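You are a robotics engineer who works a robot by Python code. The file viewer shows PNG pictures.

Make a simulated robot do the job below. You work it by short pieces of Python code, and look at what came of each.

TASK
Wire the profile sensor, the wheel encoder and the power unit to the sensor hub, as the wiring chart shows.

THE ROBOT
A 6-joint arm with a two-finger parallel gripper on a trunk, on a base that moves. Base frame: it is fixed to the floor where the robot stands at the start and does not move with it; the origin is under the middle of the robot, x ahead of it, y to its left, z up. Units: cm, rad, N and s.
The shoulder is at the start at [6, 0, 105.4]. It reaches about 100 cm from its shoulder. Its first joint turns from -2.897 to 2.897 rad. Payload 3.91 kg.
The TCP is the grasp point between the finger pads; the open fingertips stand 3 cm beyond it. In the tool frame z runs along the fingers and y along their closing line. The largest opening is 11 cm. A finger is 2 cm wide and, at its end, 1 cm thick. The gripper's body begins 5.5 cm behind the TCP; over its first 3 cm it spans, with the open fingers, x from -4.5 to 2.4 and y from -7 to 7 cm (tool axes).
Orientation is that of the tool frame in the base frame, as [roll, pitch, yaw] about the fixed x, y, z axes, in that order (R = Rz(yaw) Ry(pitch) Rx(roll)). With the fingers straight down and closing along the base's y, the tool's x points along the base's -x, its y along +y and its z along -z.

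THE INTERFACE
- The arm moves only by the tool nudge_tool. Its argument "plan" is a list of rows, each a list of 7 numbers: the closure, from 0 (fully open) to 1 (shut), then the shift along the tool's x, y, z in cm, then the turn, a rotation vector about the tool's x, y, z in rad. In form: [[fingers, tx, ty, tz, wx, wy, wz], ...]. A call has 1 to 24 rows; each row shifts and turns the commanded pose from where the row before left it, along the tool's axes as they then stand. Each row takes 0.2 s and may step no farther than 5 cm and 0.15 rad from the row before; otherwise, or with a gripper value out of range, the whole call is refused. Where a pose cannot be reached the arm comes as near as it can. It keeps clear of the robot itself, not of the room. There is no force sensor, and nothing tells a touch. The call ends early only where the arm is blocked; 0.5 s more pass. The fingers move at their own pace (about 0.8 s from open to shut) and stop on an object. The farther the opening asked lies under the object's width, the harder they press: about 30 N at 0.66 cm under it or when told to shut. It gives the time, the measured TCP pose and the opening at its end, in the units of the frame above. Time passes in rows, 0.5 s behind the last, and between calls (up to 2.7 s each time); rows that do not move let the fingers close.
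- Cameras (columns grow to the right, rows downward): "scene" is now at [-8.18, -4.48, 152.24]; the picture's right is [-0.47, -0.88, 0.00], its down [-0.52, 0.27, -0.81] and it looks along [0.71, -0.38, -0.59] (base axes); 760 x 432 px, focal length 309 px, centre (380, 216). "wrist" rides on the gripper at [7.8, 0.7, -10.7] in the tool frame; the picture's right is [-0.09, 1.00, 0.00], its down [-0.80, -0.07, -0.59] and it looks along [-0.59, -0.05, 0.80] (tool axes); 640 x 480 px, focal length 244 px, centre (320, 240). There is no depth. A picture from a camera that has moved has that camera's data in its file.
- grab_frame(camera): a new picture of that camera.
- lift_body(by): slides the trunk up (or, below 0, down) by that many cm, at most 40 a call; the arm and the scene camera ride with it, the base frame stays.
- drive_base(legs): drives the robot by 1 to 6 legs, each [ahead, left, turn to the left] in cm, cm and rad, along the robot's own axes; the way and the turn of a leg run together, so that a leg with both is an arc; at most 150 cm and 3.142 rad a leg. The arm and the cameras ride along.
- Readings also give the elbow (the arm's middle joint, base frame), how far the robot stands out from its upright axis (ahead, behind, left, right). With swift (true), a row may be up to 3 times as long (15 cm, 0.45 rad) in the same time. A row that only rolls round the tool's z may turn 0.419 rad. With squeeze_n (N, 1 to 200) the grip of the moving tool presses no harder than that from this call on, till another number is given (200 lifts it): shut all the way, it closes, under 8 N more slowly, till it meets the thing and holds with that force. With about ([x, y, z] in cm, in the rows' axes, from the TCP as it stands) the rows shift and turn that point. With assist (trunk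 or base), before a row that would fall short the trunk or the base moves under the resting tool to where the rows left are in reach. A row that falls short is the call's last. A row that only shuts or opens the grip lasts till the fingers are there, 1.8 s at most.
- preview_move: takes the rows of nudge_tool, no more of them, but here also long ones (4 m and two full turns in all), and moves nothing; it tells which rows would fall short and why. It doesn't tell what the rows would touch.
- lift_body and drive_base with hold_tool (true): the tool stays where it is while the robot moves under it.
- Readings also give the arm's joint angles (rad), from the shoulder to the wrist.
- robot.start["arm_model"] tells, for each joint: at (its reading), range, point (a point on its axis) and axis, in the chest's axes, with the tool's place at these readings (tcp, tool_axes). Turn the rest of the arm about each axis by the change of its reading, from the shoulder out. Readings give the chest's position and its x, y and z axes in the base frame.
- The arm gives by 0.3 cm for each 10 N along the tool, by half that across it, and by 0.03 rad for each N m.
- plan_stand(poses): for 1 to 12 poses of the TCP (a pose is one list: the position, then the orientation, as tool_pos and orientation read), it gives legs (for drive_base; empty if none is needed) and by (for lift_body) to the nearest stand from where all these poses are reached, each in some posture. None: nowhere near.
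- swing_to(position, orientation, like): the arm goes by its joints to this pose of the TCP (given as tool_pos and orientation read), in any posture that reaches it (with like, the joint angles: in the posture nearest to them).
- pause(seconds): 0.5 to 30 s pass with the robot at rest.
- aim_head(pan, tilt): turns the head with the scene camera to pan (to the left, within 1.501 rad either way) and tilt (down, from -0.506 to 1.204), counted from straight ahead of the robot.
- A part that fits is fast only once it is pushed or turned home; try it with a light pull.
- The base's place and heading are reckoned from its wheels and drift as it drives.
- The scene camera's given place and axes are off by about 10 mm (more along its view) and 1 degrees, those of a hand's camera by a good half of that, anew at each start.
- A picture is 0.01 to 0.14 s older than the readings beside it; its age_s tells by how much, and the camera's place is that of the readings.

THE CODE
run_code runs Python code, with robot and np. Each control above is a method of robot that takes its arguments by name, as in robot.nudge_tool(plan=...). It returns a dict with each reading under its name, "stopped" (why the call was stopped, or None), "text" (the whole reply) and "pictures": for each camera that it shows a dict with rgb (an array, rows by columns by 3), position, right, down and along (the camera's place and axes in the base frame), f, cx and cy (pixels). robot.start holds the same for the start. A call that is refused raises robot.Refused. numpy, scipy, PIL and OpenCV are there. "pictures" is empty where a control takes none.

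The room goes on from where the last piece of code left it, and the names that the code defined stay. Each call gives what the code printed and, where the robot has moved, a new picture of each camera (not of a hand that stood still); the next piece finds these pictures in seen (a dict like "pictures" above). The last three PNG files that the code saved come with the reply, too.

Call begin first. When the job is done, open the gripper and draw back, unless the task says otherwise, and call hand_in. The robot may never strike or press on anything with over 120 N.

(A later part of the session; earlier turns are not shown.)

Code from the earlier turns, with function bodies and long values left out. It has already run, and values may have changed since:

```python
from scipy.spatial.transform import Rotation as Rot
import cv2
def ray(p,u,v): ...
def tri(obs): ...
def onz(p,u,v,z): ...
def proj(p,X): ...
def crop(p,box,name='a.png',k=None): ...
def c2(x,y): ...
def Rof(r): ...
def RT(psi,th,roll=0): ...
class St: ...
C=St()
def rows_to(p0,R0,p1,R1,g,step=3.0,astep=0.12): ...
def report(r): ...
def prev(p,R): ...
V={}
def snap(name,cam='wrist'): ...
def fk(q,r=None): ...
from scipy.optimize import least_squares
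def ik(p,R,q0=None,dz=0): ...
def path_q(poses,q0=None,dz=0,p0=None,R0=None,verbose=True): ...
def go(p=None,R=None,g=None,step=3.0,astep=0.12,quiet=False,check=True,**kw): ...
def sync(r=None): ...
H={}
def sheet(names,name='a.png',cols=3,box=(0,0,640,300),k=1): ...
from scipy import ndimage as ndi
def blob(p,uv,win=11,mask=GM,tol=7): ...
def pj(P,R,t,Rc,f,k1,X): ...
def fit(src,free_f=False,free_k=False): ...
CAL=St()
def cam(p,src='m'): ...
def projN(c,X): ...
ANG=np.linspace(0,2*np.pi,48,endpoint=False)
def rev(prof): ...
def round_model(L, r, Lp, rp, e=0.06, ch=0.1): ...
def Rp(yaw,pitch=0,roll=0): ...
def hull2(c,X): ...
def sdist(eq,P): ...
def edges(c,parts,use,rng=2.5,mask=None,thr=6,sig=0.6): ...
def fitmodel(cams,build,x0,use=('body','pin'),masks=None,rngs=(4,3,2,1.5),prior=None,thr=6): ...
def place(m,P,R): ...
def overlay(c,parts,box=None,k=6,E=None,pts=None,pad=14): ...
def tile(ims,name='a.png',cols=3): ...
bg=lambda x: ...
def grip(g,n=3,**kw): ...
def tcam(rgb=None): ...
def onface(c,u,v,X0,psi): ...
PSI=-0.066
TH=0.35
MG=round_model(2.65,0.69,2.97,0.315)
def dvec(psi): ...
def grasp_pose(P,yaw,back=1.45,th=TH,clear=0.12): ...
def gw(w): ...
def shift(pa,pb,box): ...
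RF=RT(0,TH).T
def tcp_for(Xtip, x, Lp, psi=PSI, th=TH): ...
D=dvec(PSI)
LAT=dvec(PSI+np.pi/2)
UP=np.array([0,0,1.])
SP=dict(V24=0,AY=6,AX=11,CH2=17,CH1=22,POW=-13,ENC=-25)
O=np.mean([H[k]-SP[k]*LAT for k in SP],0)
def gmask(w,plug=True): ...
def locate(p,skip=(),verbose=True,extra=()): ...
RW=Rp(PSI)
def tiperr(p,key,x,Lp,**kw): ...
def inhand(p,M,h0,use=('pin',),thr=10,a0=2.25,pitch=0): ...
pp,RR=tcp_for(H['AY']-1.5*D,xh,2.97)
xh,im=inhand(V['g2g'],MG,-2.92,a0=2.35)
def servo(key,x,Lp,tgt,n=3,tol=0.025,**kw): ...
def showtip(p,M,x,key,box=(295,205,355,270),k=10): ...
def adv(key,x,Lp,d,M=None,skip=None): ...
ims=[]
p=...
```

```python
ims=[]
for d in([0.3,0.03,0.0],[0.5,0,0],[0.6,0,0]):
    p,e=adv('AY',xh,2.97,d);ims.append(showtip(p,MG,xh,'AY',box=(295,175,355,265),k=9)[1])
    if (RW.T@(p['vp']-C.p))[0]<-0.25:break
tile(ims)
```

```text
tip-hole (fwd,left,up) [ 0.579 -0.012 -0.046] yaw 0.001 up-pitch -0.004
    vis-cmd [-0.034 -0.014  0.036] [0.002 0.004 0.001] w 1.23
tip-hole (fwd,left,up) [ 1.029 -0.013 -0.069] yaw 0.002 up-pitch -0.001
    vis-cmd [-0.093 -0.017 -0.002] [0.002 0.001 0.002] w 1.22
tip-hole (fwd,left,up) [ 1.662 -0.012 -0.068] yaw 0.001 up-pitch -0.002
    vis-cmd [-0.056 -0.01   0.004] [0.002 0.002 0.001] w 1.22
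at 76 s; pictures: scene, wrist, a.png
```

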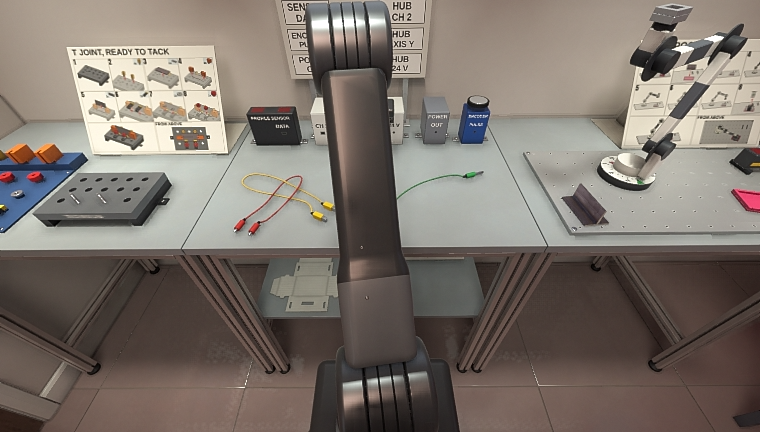

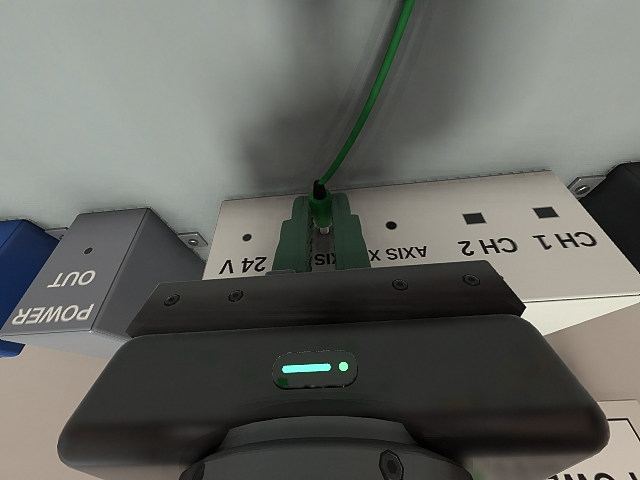

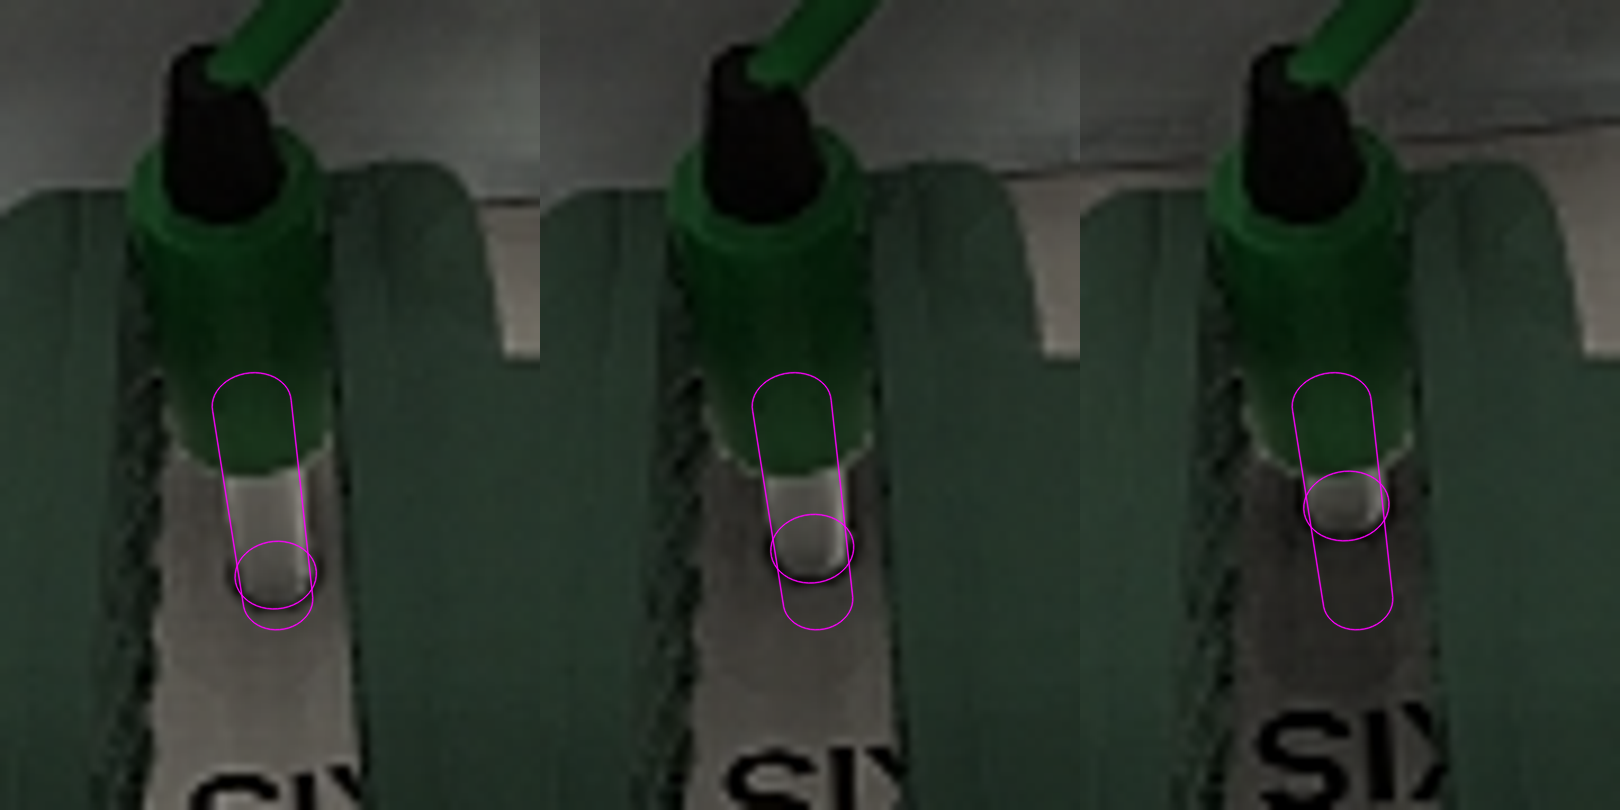

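```python
ims=[];pref=V['s']
def slip(p,pref,box=(312,178,330,204)): return shift(pref,p,box)
for d in([0.6,0,0],[0.4,0,0],[0.25,0,0],[0.2,0,0],[0.2,0,0],[0.15,0,0]):
    p,e=adv('AY',xh,2.97,d);print('    slip',slip(p,pref));ims.append(showtip(p,MG,xh,'AY',box=(295,175,355,265),k=5)[0])
    if (RW.T@(p['vp']-C.p))[0]<-0.4:break
tile(ims,cols=6)
```

```text
tip-hole (fwd,left,up) [ 1.945 -0.014 -0.075] yaw 0.001 up-pitch -0.015
    vis-cmd [-0.336 -0.013  0.063] [0.002 0.015 0.001] w 1.22
    slip [-0.026 -0.029]
tip-hole (fwd,left,up) [ 2.364 -0.015 -0.078] yaw 0.001 up-pitch -0.010
    vis-cmd [-0.331 -0.016  0.037] [0.002 0.01  0.001] w 1.22
    slip [-0.023 -0.033]
tip-hole (fwd,left,up) [ 2.698 -0.016 -0.083] yaw 0.001 up-pitch -0.010
    vis-cmd [-0.249 -0.018  0.029] [0.002 0.01  0.001] w 1.22
    slip [ 0.003 -0.103]
tip-hole (fwd,left,up) [ 2.922 -0.015 -0.084] yaw 0.001 up-pitch -0.010
    vis-cmd [-0.224 -0.017  0.029] [0.002 0.01  0.001] w 1.22
    slip [-0.006 -0.135]
tip-hole (fwd,left,up) [ 3.013 -0.016 -0.089] yaw 0.002 up-pitch -0.011
    vis-cmd [-0.328 -0.021  0.032] [0.002 0.011 0.002] w 1.22
    slip [-0.018 -0.16 ]
tip-hole (fwd,left,up) [ 3.015 -0.016 -0.094] yaw 0.002 up-pitch -0.013
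    vis-cmd [-0.471 -0.022  0.038] [0.003 0.013 0.002] w 1.22
    slip [-0.001 -0.181]
at 79 s; pictures: scene, wrist, a.png
```

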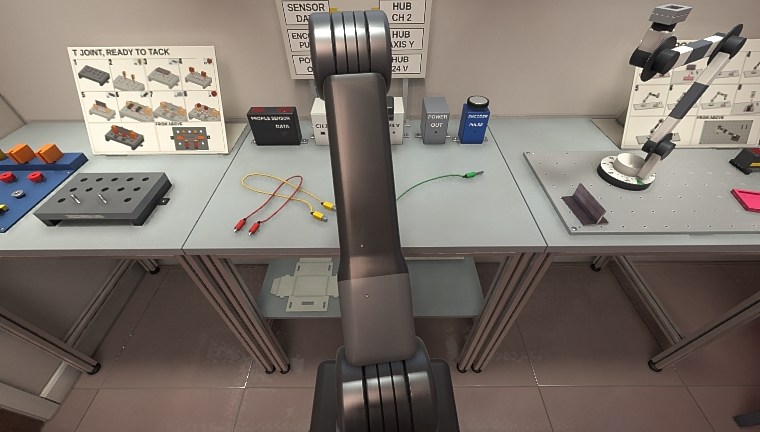

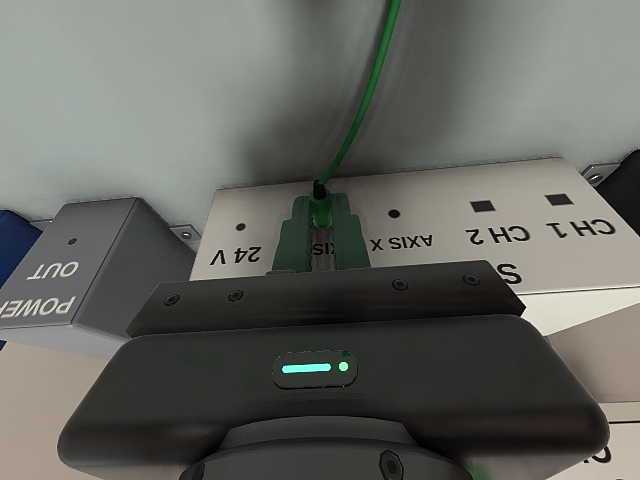

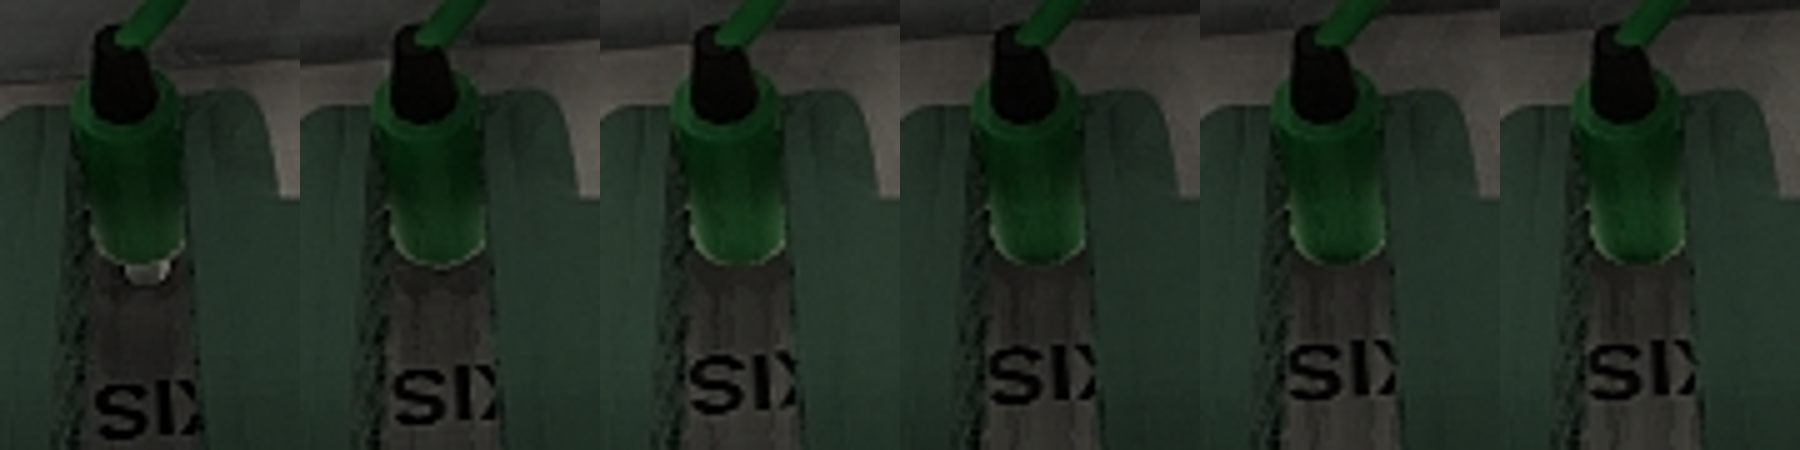

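```python
for d in([0.15,0,0],[-0.55,0,0],[-0.18,0,0],[0.5,0,0],[-0.3,0,0]):
    p,e=adv('AY',xh,2.97,d);print('    slip',slip(p,pref))
grip(gw(1.7),3);grip(gw(2.8),2);snap('r0')
go(C.p+RW@[-0.5,0,1.5],step=0.5);go(C.p+RW@[-2,0,3],step=1);p=snap('r1');crop(p,(240,110,400,280),'a.png',6)
```

```text
tip-hole (fwd,left,up) [ 3.016 -0.009 -0.103] yaw 0.002 up-pitch -0.018
    vis-cmd [-0.604 -0.016  0.055] [0.003 0.018 0.002] w 1.26
    slip [-0.102 -0.241]
tip-hole (fwd,left,up) [ 3.017 -0.01  -0.088] yaw 0.003 up-pitch -0.009
    vis-cmd [-0.08  -0.028  0.022] [0.004 0.009 0.003] w 1.26
    slip [-0.111 -0.253]
tip-hole (fwd,left,up) [ 3.019 -0.01  -0.09 ] yaw 0.004 up-pitch -0.007
    vis-cmd [ 0.096 -0.033  0.01 ] [0.004 0.007 0.004] w 1.26
    slip [-0.105 -0.244]
tip-hole (fwd,left,up) [ 3.019 -0.011 -0.096] yaw 0.003 up-pitch -0.011
    vis-cmd [-0.392 -0.027  0.025] [0.003 0.011 0.003] w 1.26
    slip [-0.12  -0.291]
tip-hole (fwd,left,up) [ 3.017 -0.013 -0.091] yaw 0.002 up-pitch -0.008
    vis-cmd [-0.103 -0.021  0.015] [0.003 0.008 0.002] w 1.26
    slip [-0.116 -0.234]
t 83.0 pos [ 76.17 -29.6   93.29] meas-cmd [-0.032  0.036  0.074] [ 0.002 -0.003  0.   ] w 1.68 q [-0.127, 0.89, 0.0, 0.941, -0.052, 0.958, 0.157] 
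t 84.2 pos [ 76.14 -29.61  93.31] meas-cmd [-0.062  0.026  0.094] [ 0.002 -0.001  0.   ] w 2.75 q [-0.127, 0.89, 0.0, 0.941, -0.052, 0.96, 0.157] 
t 85.5 pos [ 75.54 -29.7   94.73] meas-cmd [-0.163 -0.097  0.014] [ 0.002 -0.001  0.   ] w 2.75 q [-0.126, 0.864, 0.0, 0.944, -0.051, 0.983, 0.155] 
t 86.7 pos [ 73.52 -29.45  97.86] meas-cmd [-0.188  0.021  0.144] [ 0.002 -0.001  0.   ] w 2.75 q [-0.133, 0.791, 0.0, 0.988, -0.052, 1.012, 0.161] 
a.png (240, 110, 400, 280) x 6
at 87 s; pictures: scene, wrist, a.png
```

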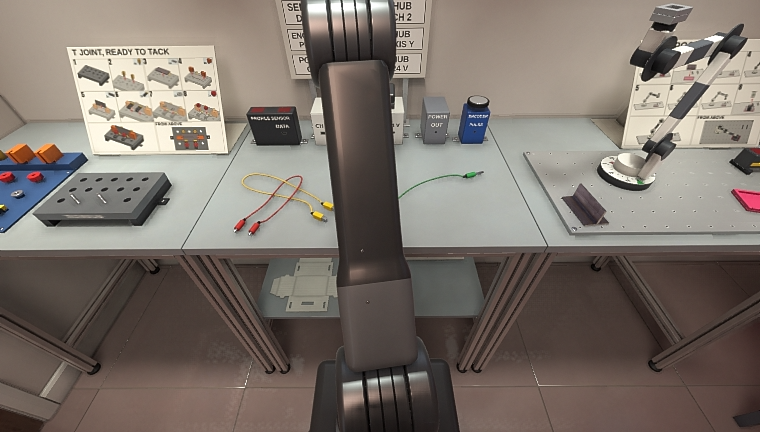

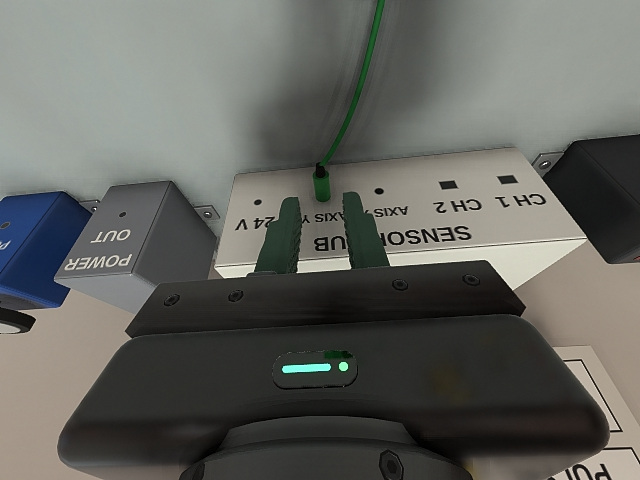

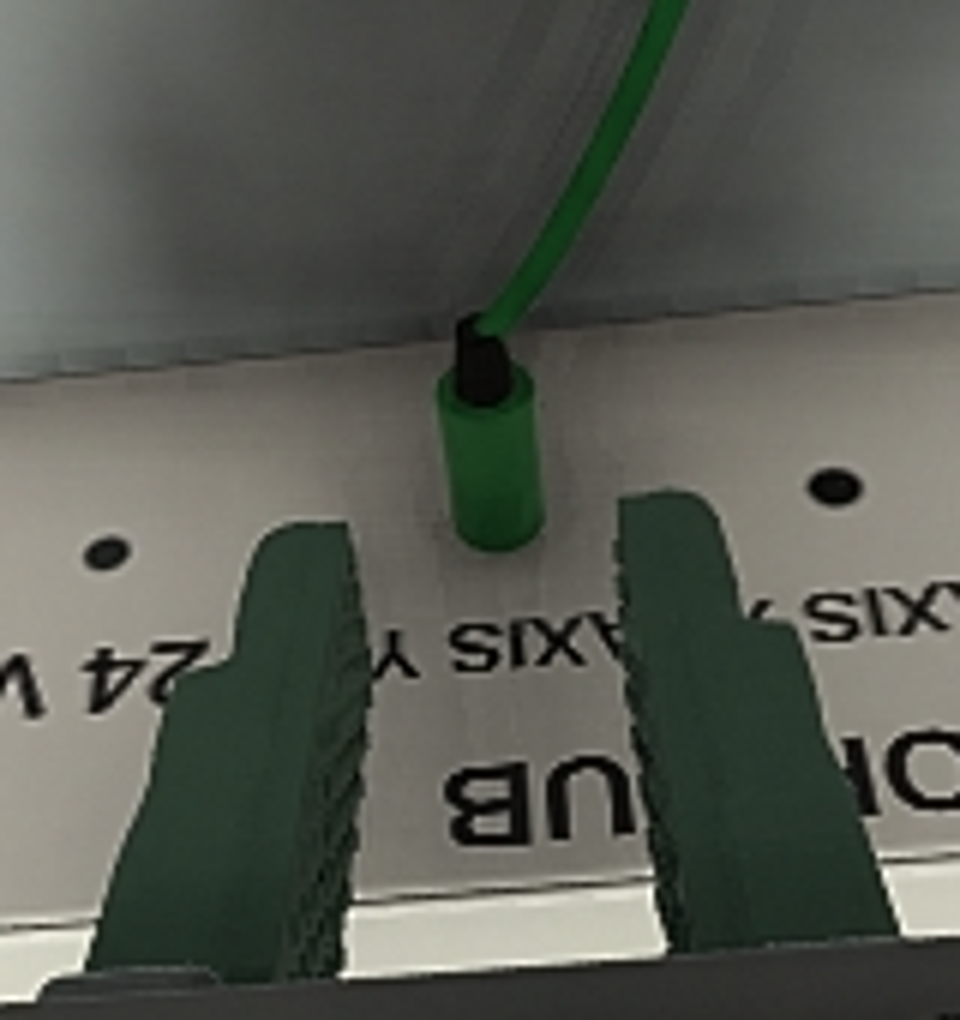

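```python
go([64,-36,100],RT(-0.4,TH))
P1=np.array([60.11,-56.82,86.45]);pg,Rg=grasp_pose(P1,-1.29,clear=0.1)
go(pg+[0,0,9],Rg);p=snap('g1a')
tile([overlay(cam('g1a'),place(MG,P1,Rp(-1.29)),box=(250,70,390,230),k=6)])
```

```text
t 88.0 pos [ 63.87 -36.04 100.  ] meas-cmd [-0.13 -0.04  0.  ] [ 0.004 -0.002 -0.002] w 2.75 q [-0.065, 0.579, 0.0, 1.304, -0.166, 0.937, 0.487] 
t 90.5 pos [ 59.19 -54.49  98.2 ] meas-cmd [-0.236 -0.042 -0.041] [0.003 0.003 0.005] w 2.75 q [0.206, 0.675, 0.0, 1.23, -0.337, 1.073, 1.159]
at 91 s; pictures: scene, wrist, a.png
```

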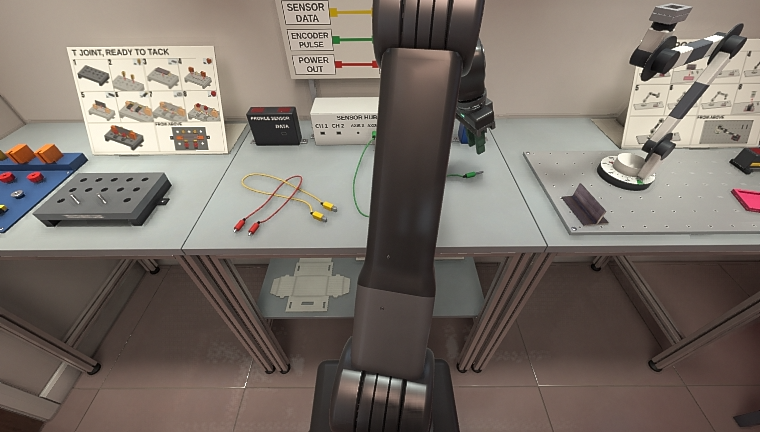

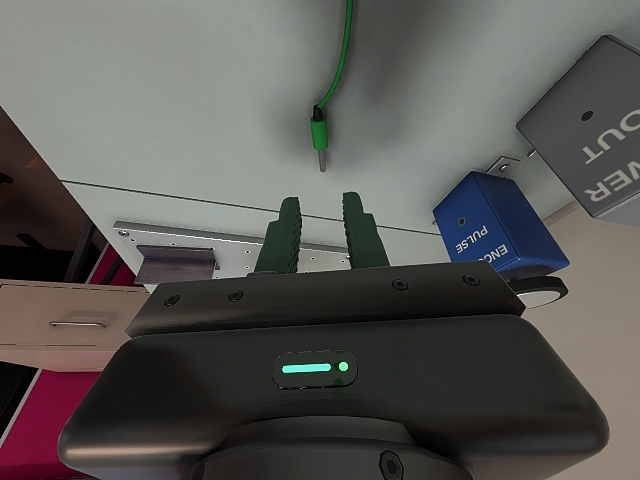

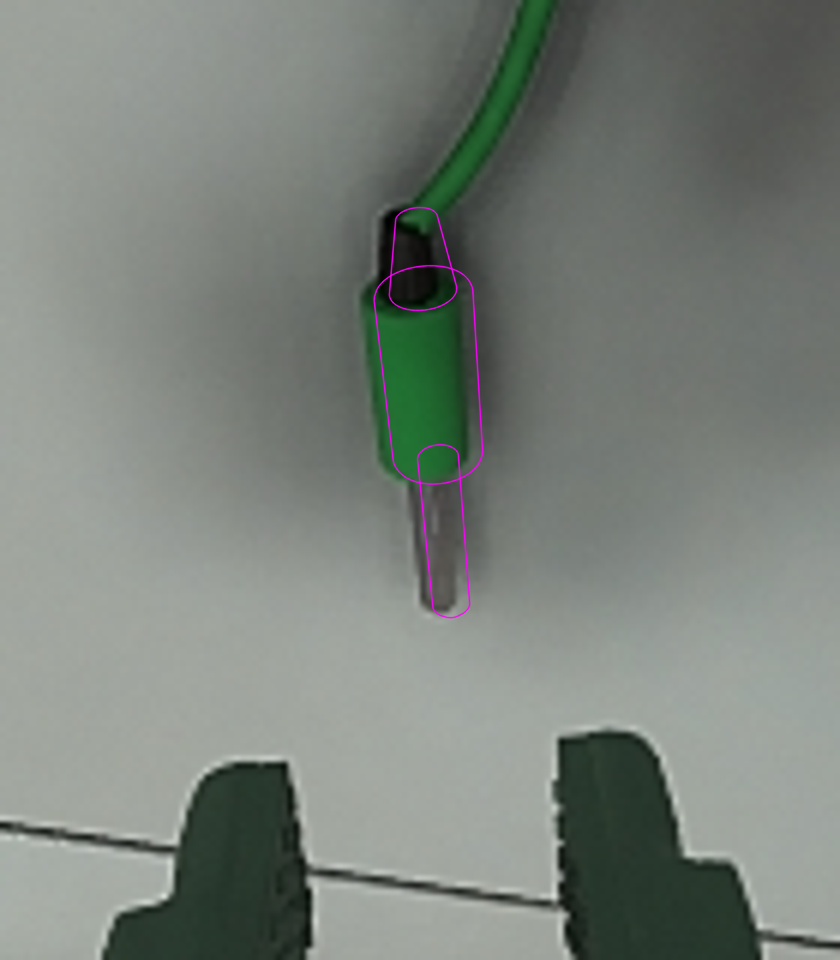

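```python
def on_table(p,M,P,yaw,src='c',use=('body','pin'),rngs=(5,3,2,1.5),thr=8):
    c=cam(p,src);b=lambda x:place(M,np.array([x[0],x[1],P[2]]),Rp(x[2]))
    x,rms,E=fitmodel([c],b,[P[0],P[1],yaw],use=use,masks=[gmask(p['w'])],rngs=rngs,thr=thr);print('on table',x,round(rms,2))
    return np.array([x[0],x[1],P[2]]),x[2],overlay(c,b(x),E=E[0],k=6)
def pick(M,P,yaw,wbody,back=1.45,clear=0.12,tag='k',th=TH,**kw):
    pg,Rg=grasp_pose(P,yaw,back,th,clear);go(pg+[0,0,2.5],Rg,step=2,quiet=True);p=snap(tag+'b')
    P,yaw,im=on_table(p,M,P,yaw,**kw)
    pg,Rg=grasp_pose(P,yaw,back,th,clear);pg=pg+0.08*Rg[:,1]
    go(pg+[0,0,0.8],Rg,step=1,quiet=True);go(pg,Rg,step=0.4);p=snap(tag+'e')
    P_,y_,im2=on_table(p,M,P,yaw,**kw)
    return P,yaw,[im,im2]
def close(wbody,tag='k'):
    grip(gw(wbody+0.35),2);grip(1.0,5);snap(tag+'f');go(C.p+[0,0,2.5],step=1);p=snap(tag+'g')
    tile([overlay(cam(tag+n),{},box=(280,160,365,270),k=7) for n in 'efg'],'b.png');return p
P,yaw,ims=pick(MG,P1,-1.29,1.4,tag='g1');tile(ims)
p=close(1.4,'g1')
```

```text
on table [ 60.067 -56.909  -1.298] 0.28
t 93.3 pos [ 59.46 -54.62  89.12] meas-cmd [-0.018 -0.117 -0.141] [ 0.003 -0.004  0.001] w 2.75 q [0.209, 0.782, 0.0, 1.337, -0.389, 0.869, 1.258] 
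on table [ 60.053 -56.913  -1.292] 0.47
t 94.3 pos [ 59.48 -54.54  89.12] meas-cmd [ 0.002 -0.037 -0.141] [ 0.003 -0.004  0.001] w 1.78 q [0.209, 0.782, 0.0, 1.337, -0.387, 0.871, 1.258] 
t 95.9 pos [ 59.47 -54.59  89.14] meas-cmd [-0.008 -0.087 -0.121] [ 0.003 -0.002  0.003] w 1.26 q [0.209, 0.782, 0.0, 1.335, -0.387, 0.873, 1.257] 
t 96.9 pos [ 59.35 -54.7   91.75] meas-cmd [-0.128 -0.197 -0.011] [ 0.005 -0.003  0.003] w 1.26 q [0.209, 0.749, 0.0, 1.311, -0.368, 0.927, 1.227]
at 97 s; pictures: scene, wrist, a.png, b.png
```

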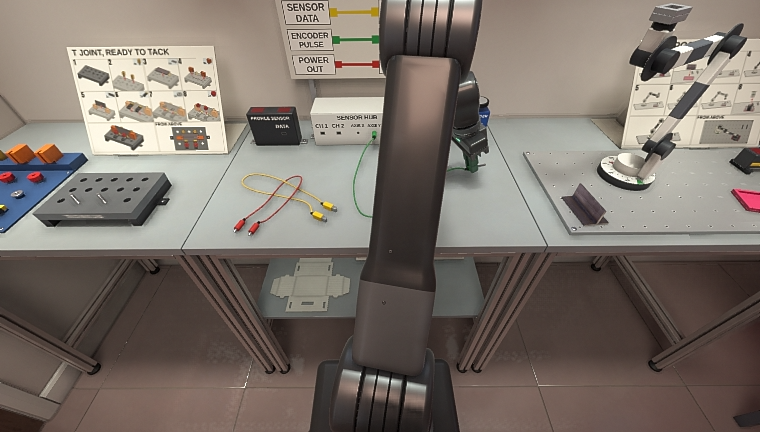

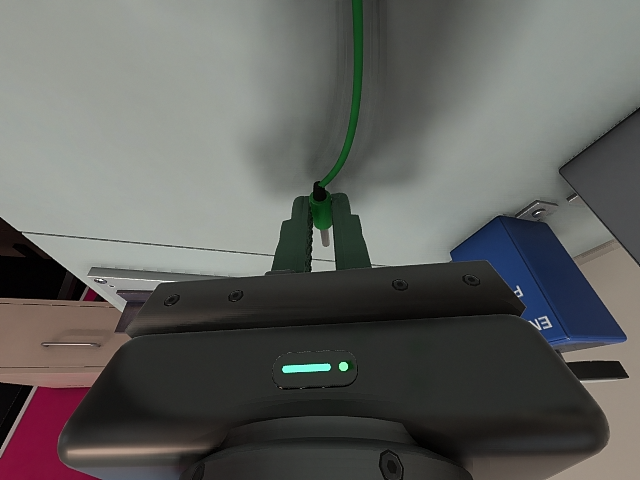

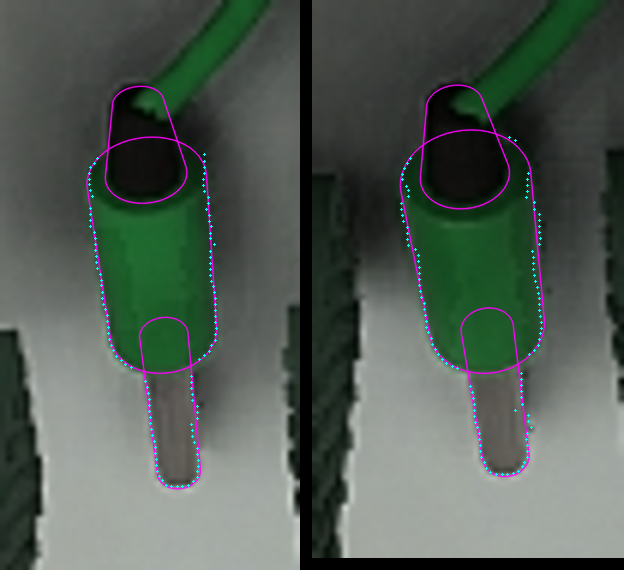

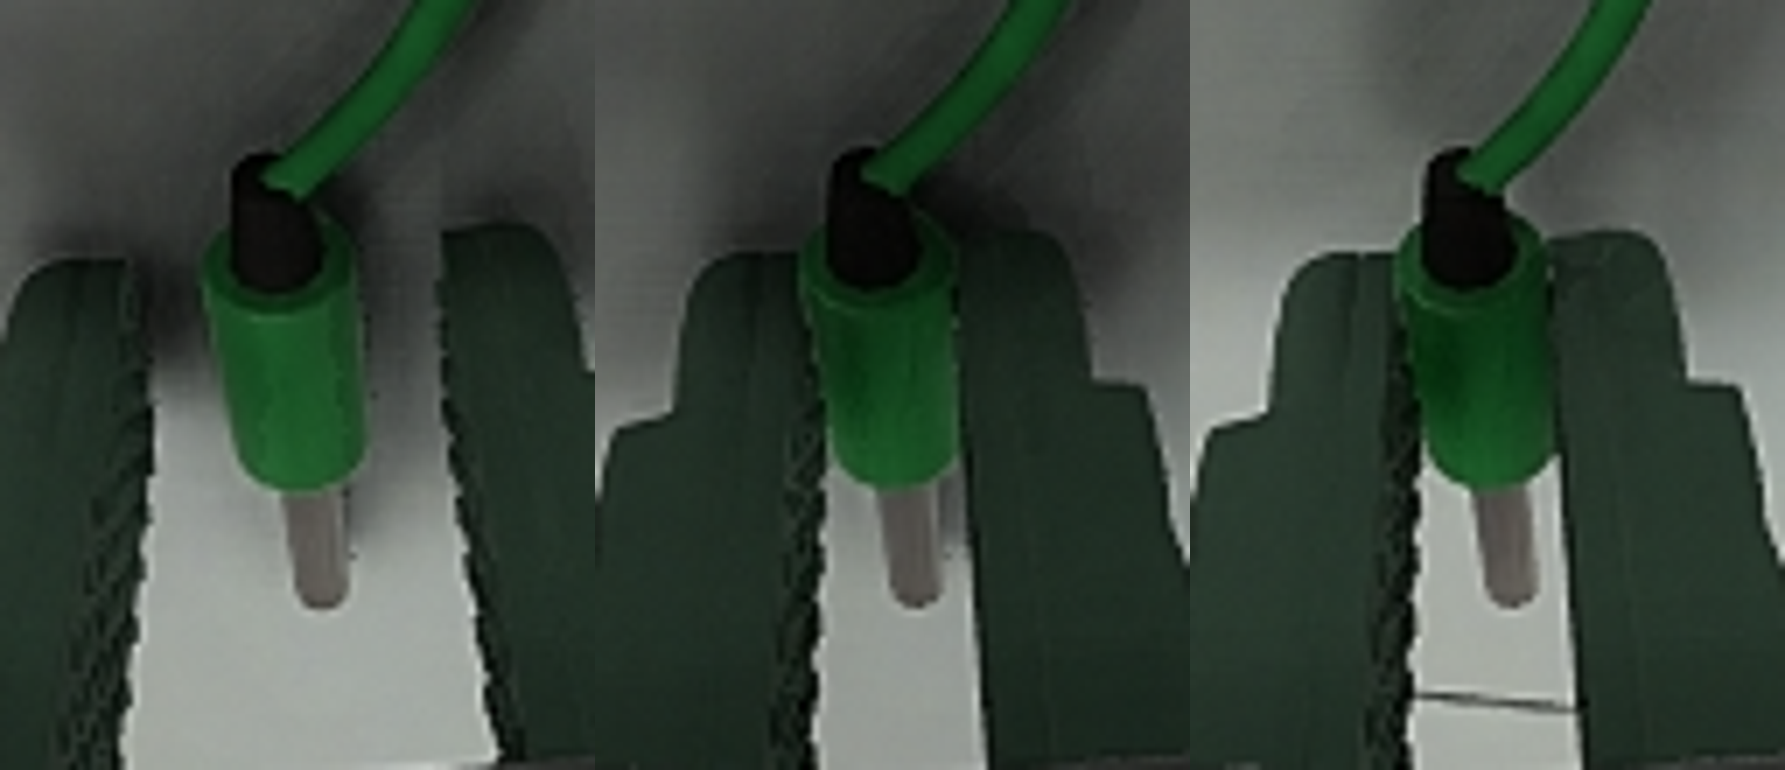

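```python
xh,im=inhand(V['g1g'],MG,-2.74,a0=2.3)
PLUGGED=['AY']
pp,RR=tcp_for(H['ENC']-3*D,xh,2.97);print(pp)
go([62,-57,95],RT(-0.7,TH),step=2,astep=0.1);go(pp-2*D+[0,0,1],RR,step=2,astep=0.1);go(pp,RR,step=1);p=snap('i0')
e=tiperr(p,'ENC',xh,2.97,skip=PLUGGED)
tile([im]+showtip(p,MG,xh,'ENC'))
```

```text
inhand [ 2.281 -0.082 -2.74  -0.     0.   ] 0.20454913241691575
[ 68.025 -60.159  93.098]
t 98.5 pos [ 62.02 -57.19  94.83] meas-cmd [ 0.02 -0.19 -0.17] [0.005 0.001 0.005] w 1.27 q [0.286, 0.731, 0.0, 1.203, -0.148, 0.883, 0.426] 
t 100.5 pos [ 65.95 -60.26  94.08] meas-cmd [-0.079 -0.233 -0.018] [ 0.001 -0.001  0.002] w 1.27 q [0.38, 0.85, 0.0, 0.955, 0.15, 1.012, -0.433] 
t 101.4 pos [ 68.01 -60.33  92.95] meas-cmd [-0.015 -0.171 -0.148] [ 0.001 -0.     0.002] w 1.27 q [0.368, 0.902, 0.0, 0.887, 0.143, 1.025, -0.415] 
loc ['POW'] corr [-0.005  0.038  0.027  0.001 -0.     0.001] rms 0.19
tip-hole (fwd,left,up) [-3.01  -0.114 -0.119] yaw 0.003 up-pitch 0.000
at 101 s; pictures: scene, wrist, a.png
```

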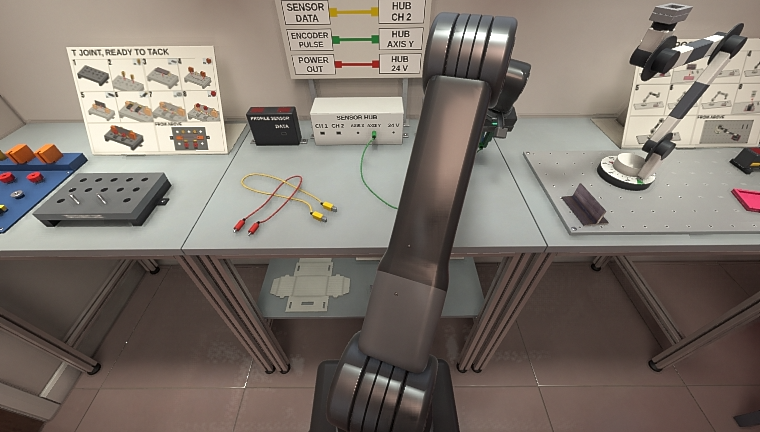

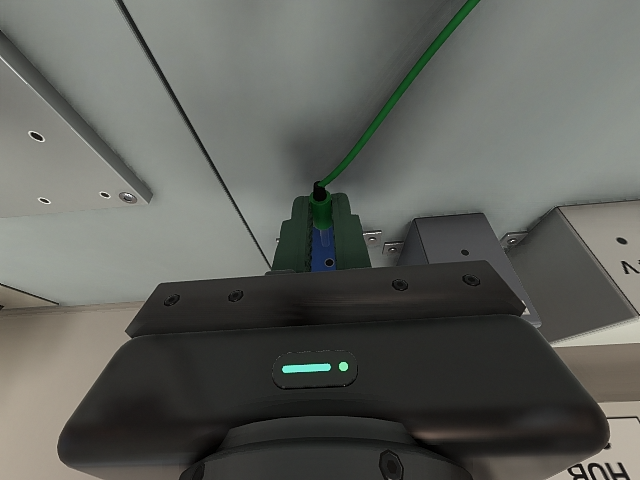

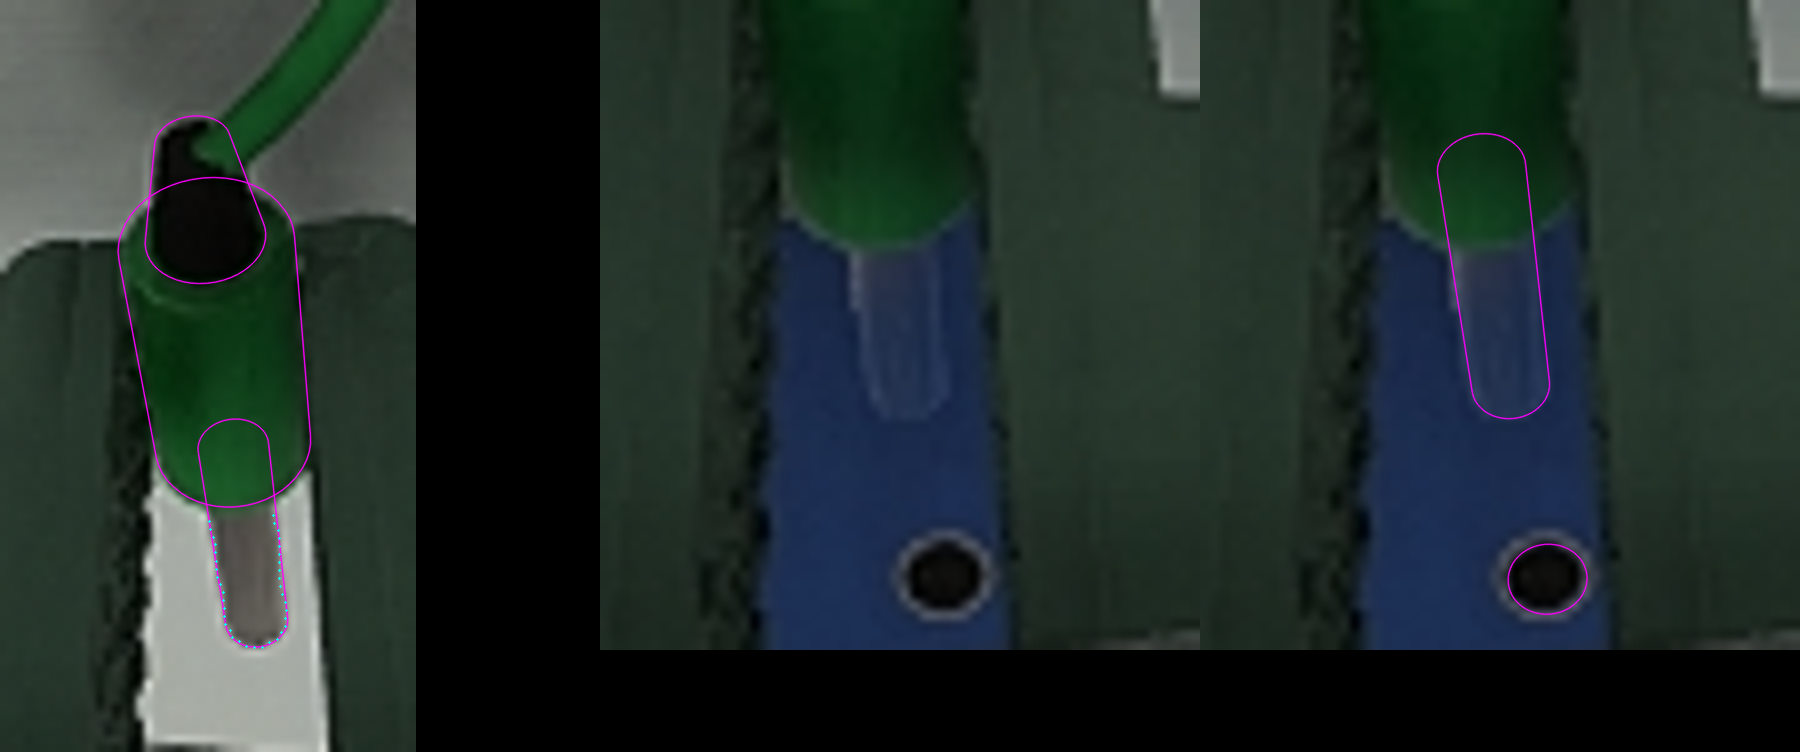

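```python
RH={'ENC':0.35,'AY':0.36,'V24':0.32,'POW':0.32}
def rimfit(p,key,M,x,src='m',outline=None,it=4):
    c=cam(p,src);g=ndi.gaussian_filter(p['rgb'].astype(float).mean(2),0.5);m=gmask(p['w'])
    occ=[hull2(tcam(),X)[1] for X in place(M,RF@x[:3],RF@Rp(x[3],x[4])).values()]
    ctr=projN(c,H[key])
    if outline is None:outline=H[key]+RH[key]*(np.cos(ANG)[:,None]*LAT+np.sin(ANG)[:,None]*UP)
    U=projN(c,outline);T=np.roll(U,-1,0)-np.roll(U,1,0);N=np.c_[T[:,1],-T[:,0]];N/=np.linalg.norm(N,axis=1)[:,None];N*=np.sign(((U-ctr)*N).sum(1))[:,None]
    sh=np.zeros(2)
    for i in range(it):
        rg=2.5 if i<2 else 1.25;ts=np.arange(-rg-0.5,rg+0.51,0.25);A=[];b=[]
        for u,n in zip(U+sh,N):
            if m[int(u[1]),int(u[0])] or min(sdist(e,u[None])[0] for e in occ)<1.3:continue
            S=u+ts[:,None]*n-0.5;pr=ndi.map_coordinates(g,[S[:,1],S[:,0]],order=1);d=pr[4:]-pr[:-4];j=d.argmax()
            if d[j]<6 or j in(0,len(d)-1):continue
            w=np.clip(d-0.7*d[j],0,None)*(np.abs(np.arange(len(d))-j)<=3);A.append(n);b.append(w@ts[2:-2]/w.sum())
        if len(A)<8:return None
        sh=sh+np.linalg.lstsq(np.r_[np.array(A),np.eye(2)*0.3],np.r_[b,0,0],rcond=None)[0]
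    return ctr+sh,len(A),np.mean(b)
CUR=St()
def tiperr(p,key,x,Lp,skip=(),verbose=False,rim=True):
    sk=tuple(PLUGGED)+(key,);locate(p,skip=sk,verbose=False);ex=[]
    if rim:
        rf=rimfit(p,key,CUR.M,x,'v',getattr(CUR,'outline',None))
        if rf is not None:ex=[(key,rf[0])];print('    rim',rf[0],rf[1],round(rf[2],2),end=' ')
    P,R=locate(p,skip=sk,verbose=verbose,extra=ex);Rpl=RF@Rp(x[3],x[4]);tip=P+R@(RF@x[:3]+Rpl@[Lp,0,0]);e=RW.T@(tip-H[key]);ax=RW.T@R@Rpl[:,0]
    print('tip-hole',e,'yaw %.3f up-pitch %.3f'%(ax[1],ax[2]),'vis-cmd',RW.T@(P-C.p));return e
CUR.M=MG
e=tiperr(V['i0'],'ENC',xh,2.97,verbose=True)
def approach(key,x,Lp,e,fw,gain=0.7,up=0):
    d=np.array([fw-e[0],-gain*e[1],-gain*(e[2]-up)]);go(C.p+RW@d,step=0.5,quiet=True);p=snap('s');return p,tiperr(p,key,x,Lp)
for fw in(-2,-1.3,-0.8,-0.4): p,e=approach('ENC',xh,2.97,e,fw)
tile(showtip(p,MG,xh,'ENC'))
```

```text
rim [329.447 262.657] 48 -0.16 loc ['ENC', 'POW'] corr [ 0.033  0.057  0.026 -0.001 -0.     0.001] rms 0.25
tip-hole [-2.973 -0.095 -0.12 ] yaw 0.003 up-pitch 0.000 vis-cmd [ 0.026 -0.113 -0.122]
    rim [328.898 254.958] 48 -0.15 tip-hole [-1.918 -0.117  0.082] yaw 0.001 up-pitch 0.000 vis-cmd [ 0.109 -0.194 -0.002]
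    rim [326.379 252.596] 48 -0.07 tip-hole [-1.406  0.073  0.041] yaw 0.002 up-pitch -0.001 vis-cmd [ 0.006 -0.084  0.02 ]
    rim [326.883 249.266] 34 -0.06 tip-hole [-0.8   -0.01  -0.001] yaw 0.001 up-pitch -0.000 vis-cmd [ 0.003 -0.114  0.001]
    rim [326.298 246.94 ] 27 0.04 tip-hole [-0.372  0.012 -0.037] yaw 0.002 up-pitch 0.001 vis-cmd [ 0.028 -0.104 -0.04 ]
at 104 s; pictures: scene, wrist, a.png
```

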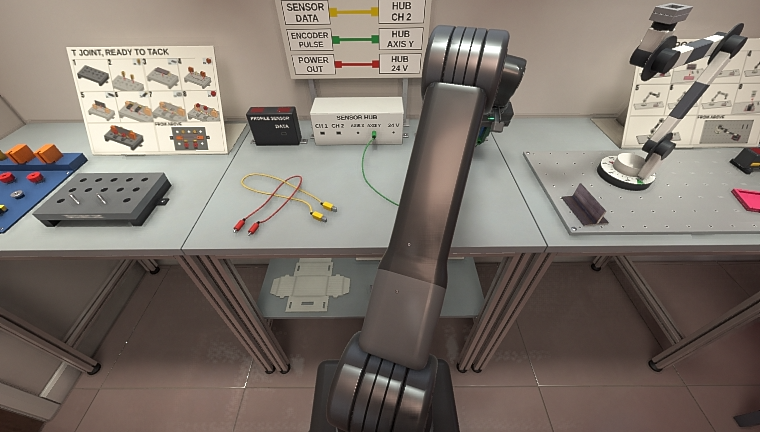

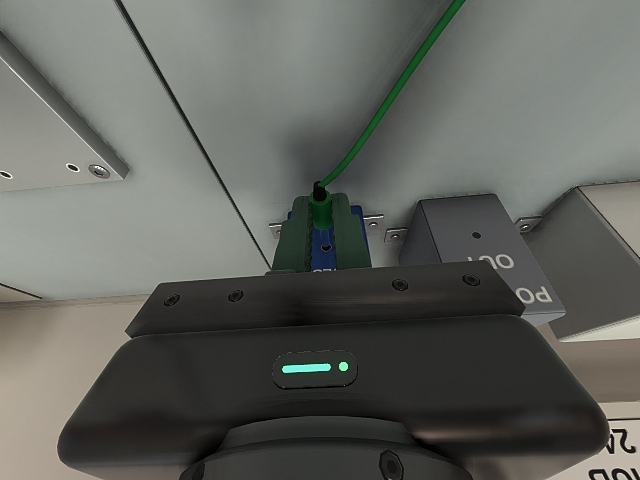

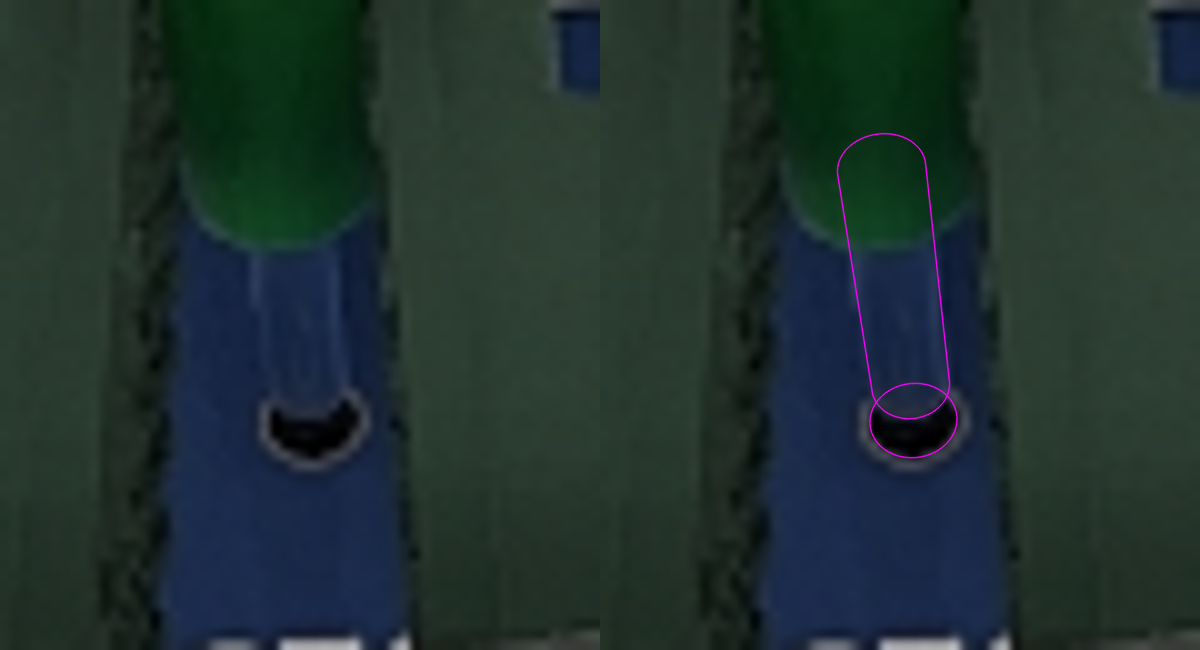

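```python
def feed(key,x,Lp,steps,lim=0.25,k=6,box=(295,175,355,265),rim=False):
    ims=[];pref=V['s']
    for d in steps:
        d=[d,0,0] if np.isscalar(d) else d
        go(C.p+RW@np.array(d,float),step=0.3,quiet=True);p=snap('s');e=tiperr(p,key,x,Lp,rim=rim);print('      slip',slip(p,pref),'w',p['w'])
        ims.append(showtip(p,CUR.M,x,key,box=box,k=k)[0])
        if (RW.T@(p['vp']-C.p))[0]<-lim:break
    tile(ims,cols=5);return p,e
p,e=feed('ENC',xh,2.97,[[0.3,0,0.02],0.3,0.35,0.5,0.5],lim=0.2)
```

```text
tip-hole [-0.119  0.002 -0.022] yaw 0.000 up-pitch -0.000 vis-cmd [-0.016 -0.106 -0.041]
      slip [-0.026 -0.003] w 1.27
tip-hole [ 0.269  0.021 -0.048] yaw 0.003 up-pitch -0.000 vis-cmd [ 0.072 -0.103 -0.065]
      slip [-0.038 -0.019] w 1.27
tip-hole [ 0.588  0.028 -0.114] yaw 0.001 up-pitch -0.002 vis-cmd [ 0.046 -0.085 -0.122]
      slip [-0.031 -0.016] w 1.27
tip-hole [ 0.888 -0.015 -0.061] yaw -0.002 up-pitch -0.001 vis-cmd [-0.155 -0.117 -0.072]
      slip [-0.05  -0.025] w 1.27
tip-hole [ 1.354 -0.009 -0.09 ] yaw -0.001 up-pitch -0.006 vis-cmd [-0.176 -0.113 -0.076]
      slip [-0.038 -0.029] w 1.27
at 108 s; pictures: scene, wrist, a.png
```

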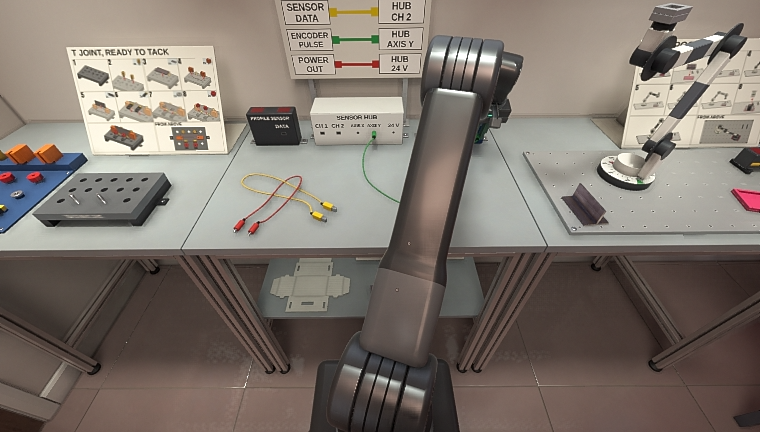

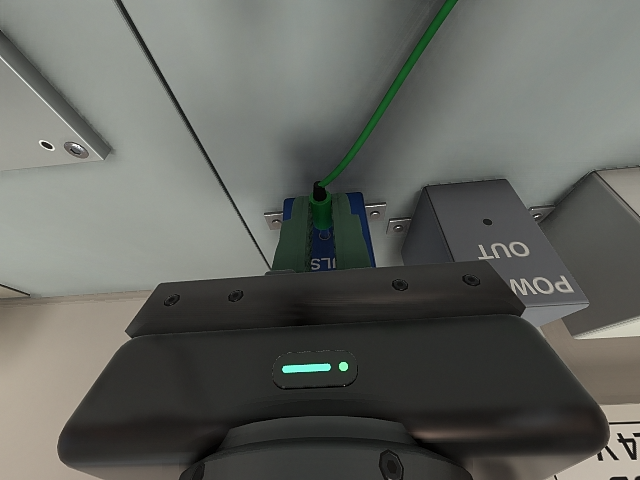

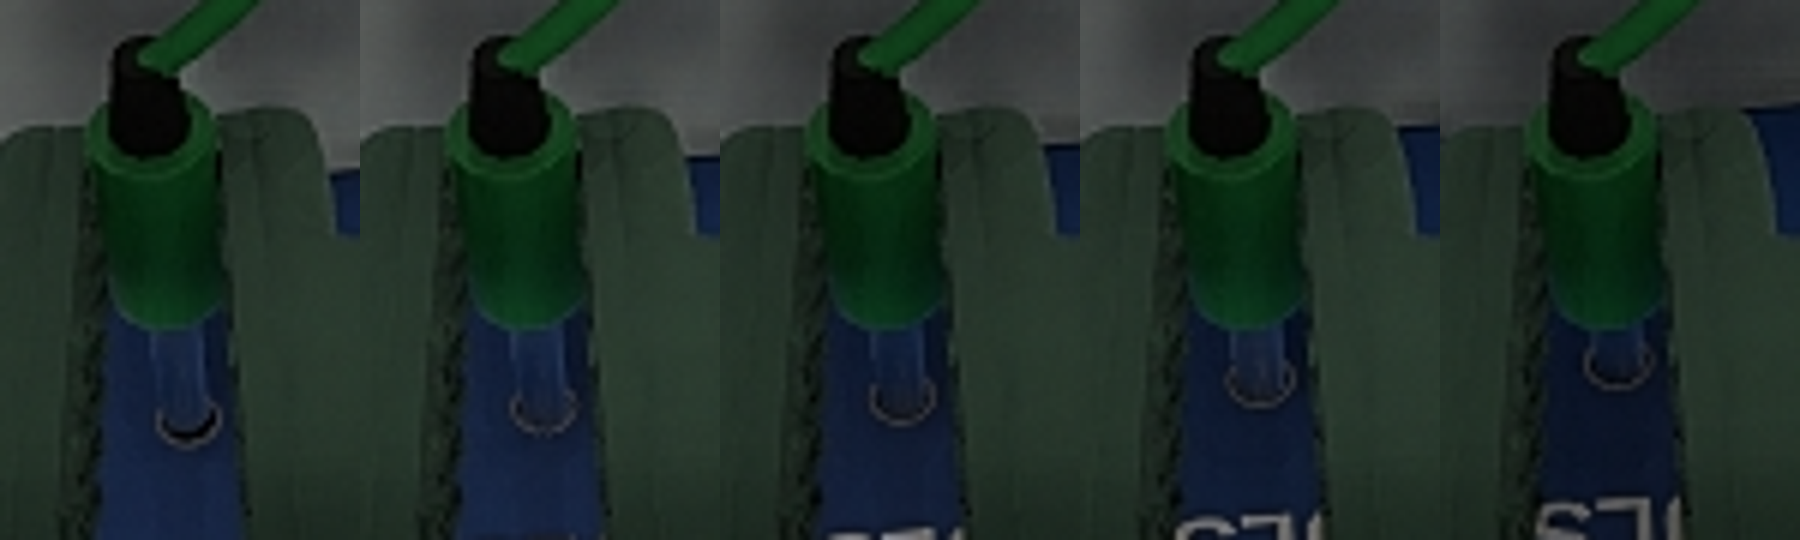

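```python
p,e=feed('ENC',xh,2.97,[0.5,0.4,0.4,0.3,0.2,0.15,0.15,0.15],lim=0.52)
```

```text
tip-hole [ 1.785 -0.015 -0.081] yaw 0.001 up-pitch -0.007 vis-cmd [-0.244 -0.129 -0.064]
      slip [-0.056 -0.025] w 1.27
tip-hole [ 1.959 -0.039 -0.092] yaw -0.000 up-pitch -0.012 vis-cmd [-0.454 -0.154 -0.045]
      slip [-0.071 -0.01 ] w 1.27
tip-hole [ 2.572  0.015 -0.129] yaw 0.001 up-pitch -0.010 vis-cmd [-0.249 -0.1   -0.097]
      slip [-0.105  0.051] w 1.27
tip-hole [ 2.819 -0.031 -0.068] yaw 0.002 up-pitch -0.007 vis-cmd [-0.309 -0.146 -0.049]
      slip [-0.12   0.054] w 1.27
tip-hole [ 3.033  0.004 -0.098] yaw -0.000 up-pitch -0.012 vis-cmd [-0.28  -0.099 -0.052]
      slip [-0.116  0.033] w 1.27
tip-hole [ 3.04   0.003 -0.096] yaw 0.000 up-pitch -0.012 vis-cmd [-0.423 -0.105 -0.05 ]
      slip [-0.105  0.037] w 1.27
tip-hole [ 3.044  0.005 -0.095] yaw 0.001 up-pitch -0.013 vis-cmd [-0.567 -0.104 -0.043]
      slip [-0.097  0.011] w 1.27
at 112 s; pictures: scene, wrist, a.png
```

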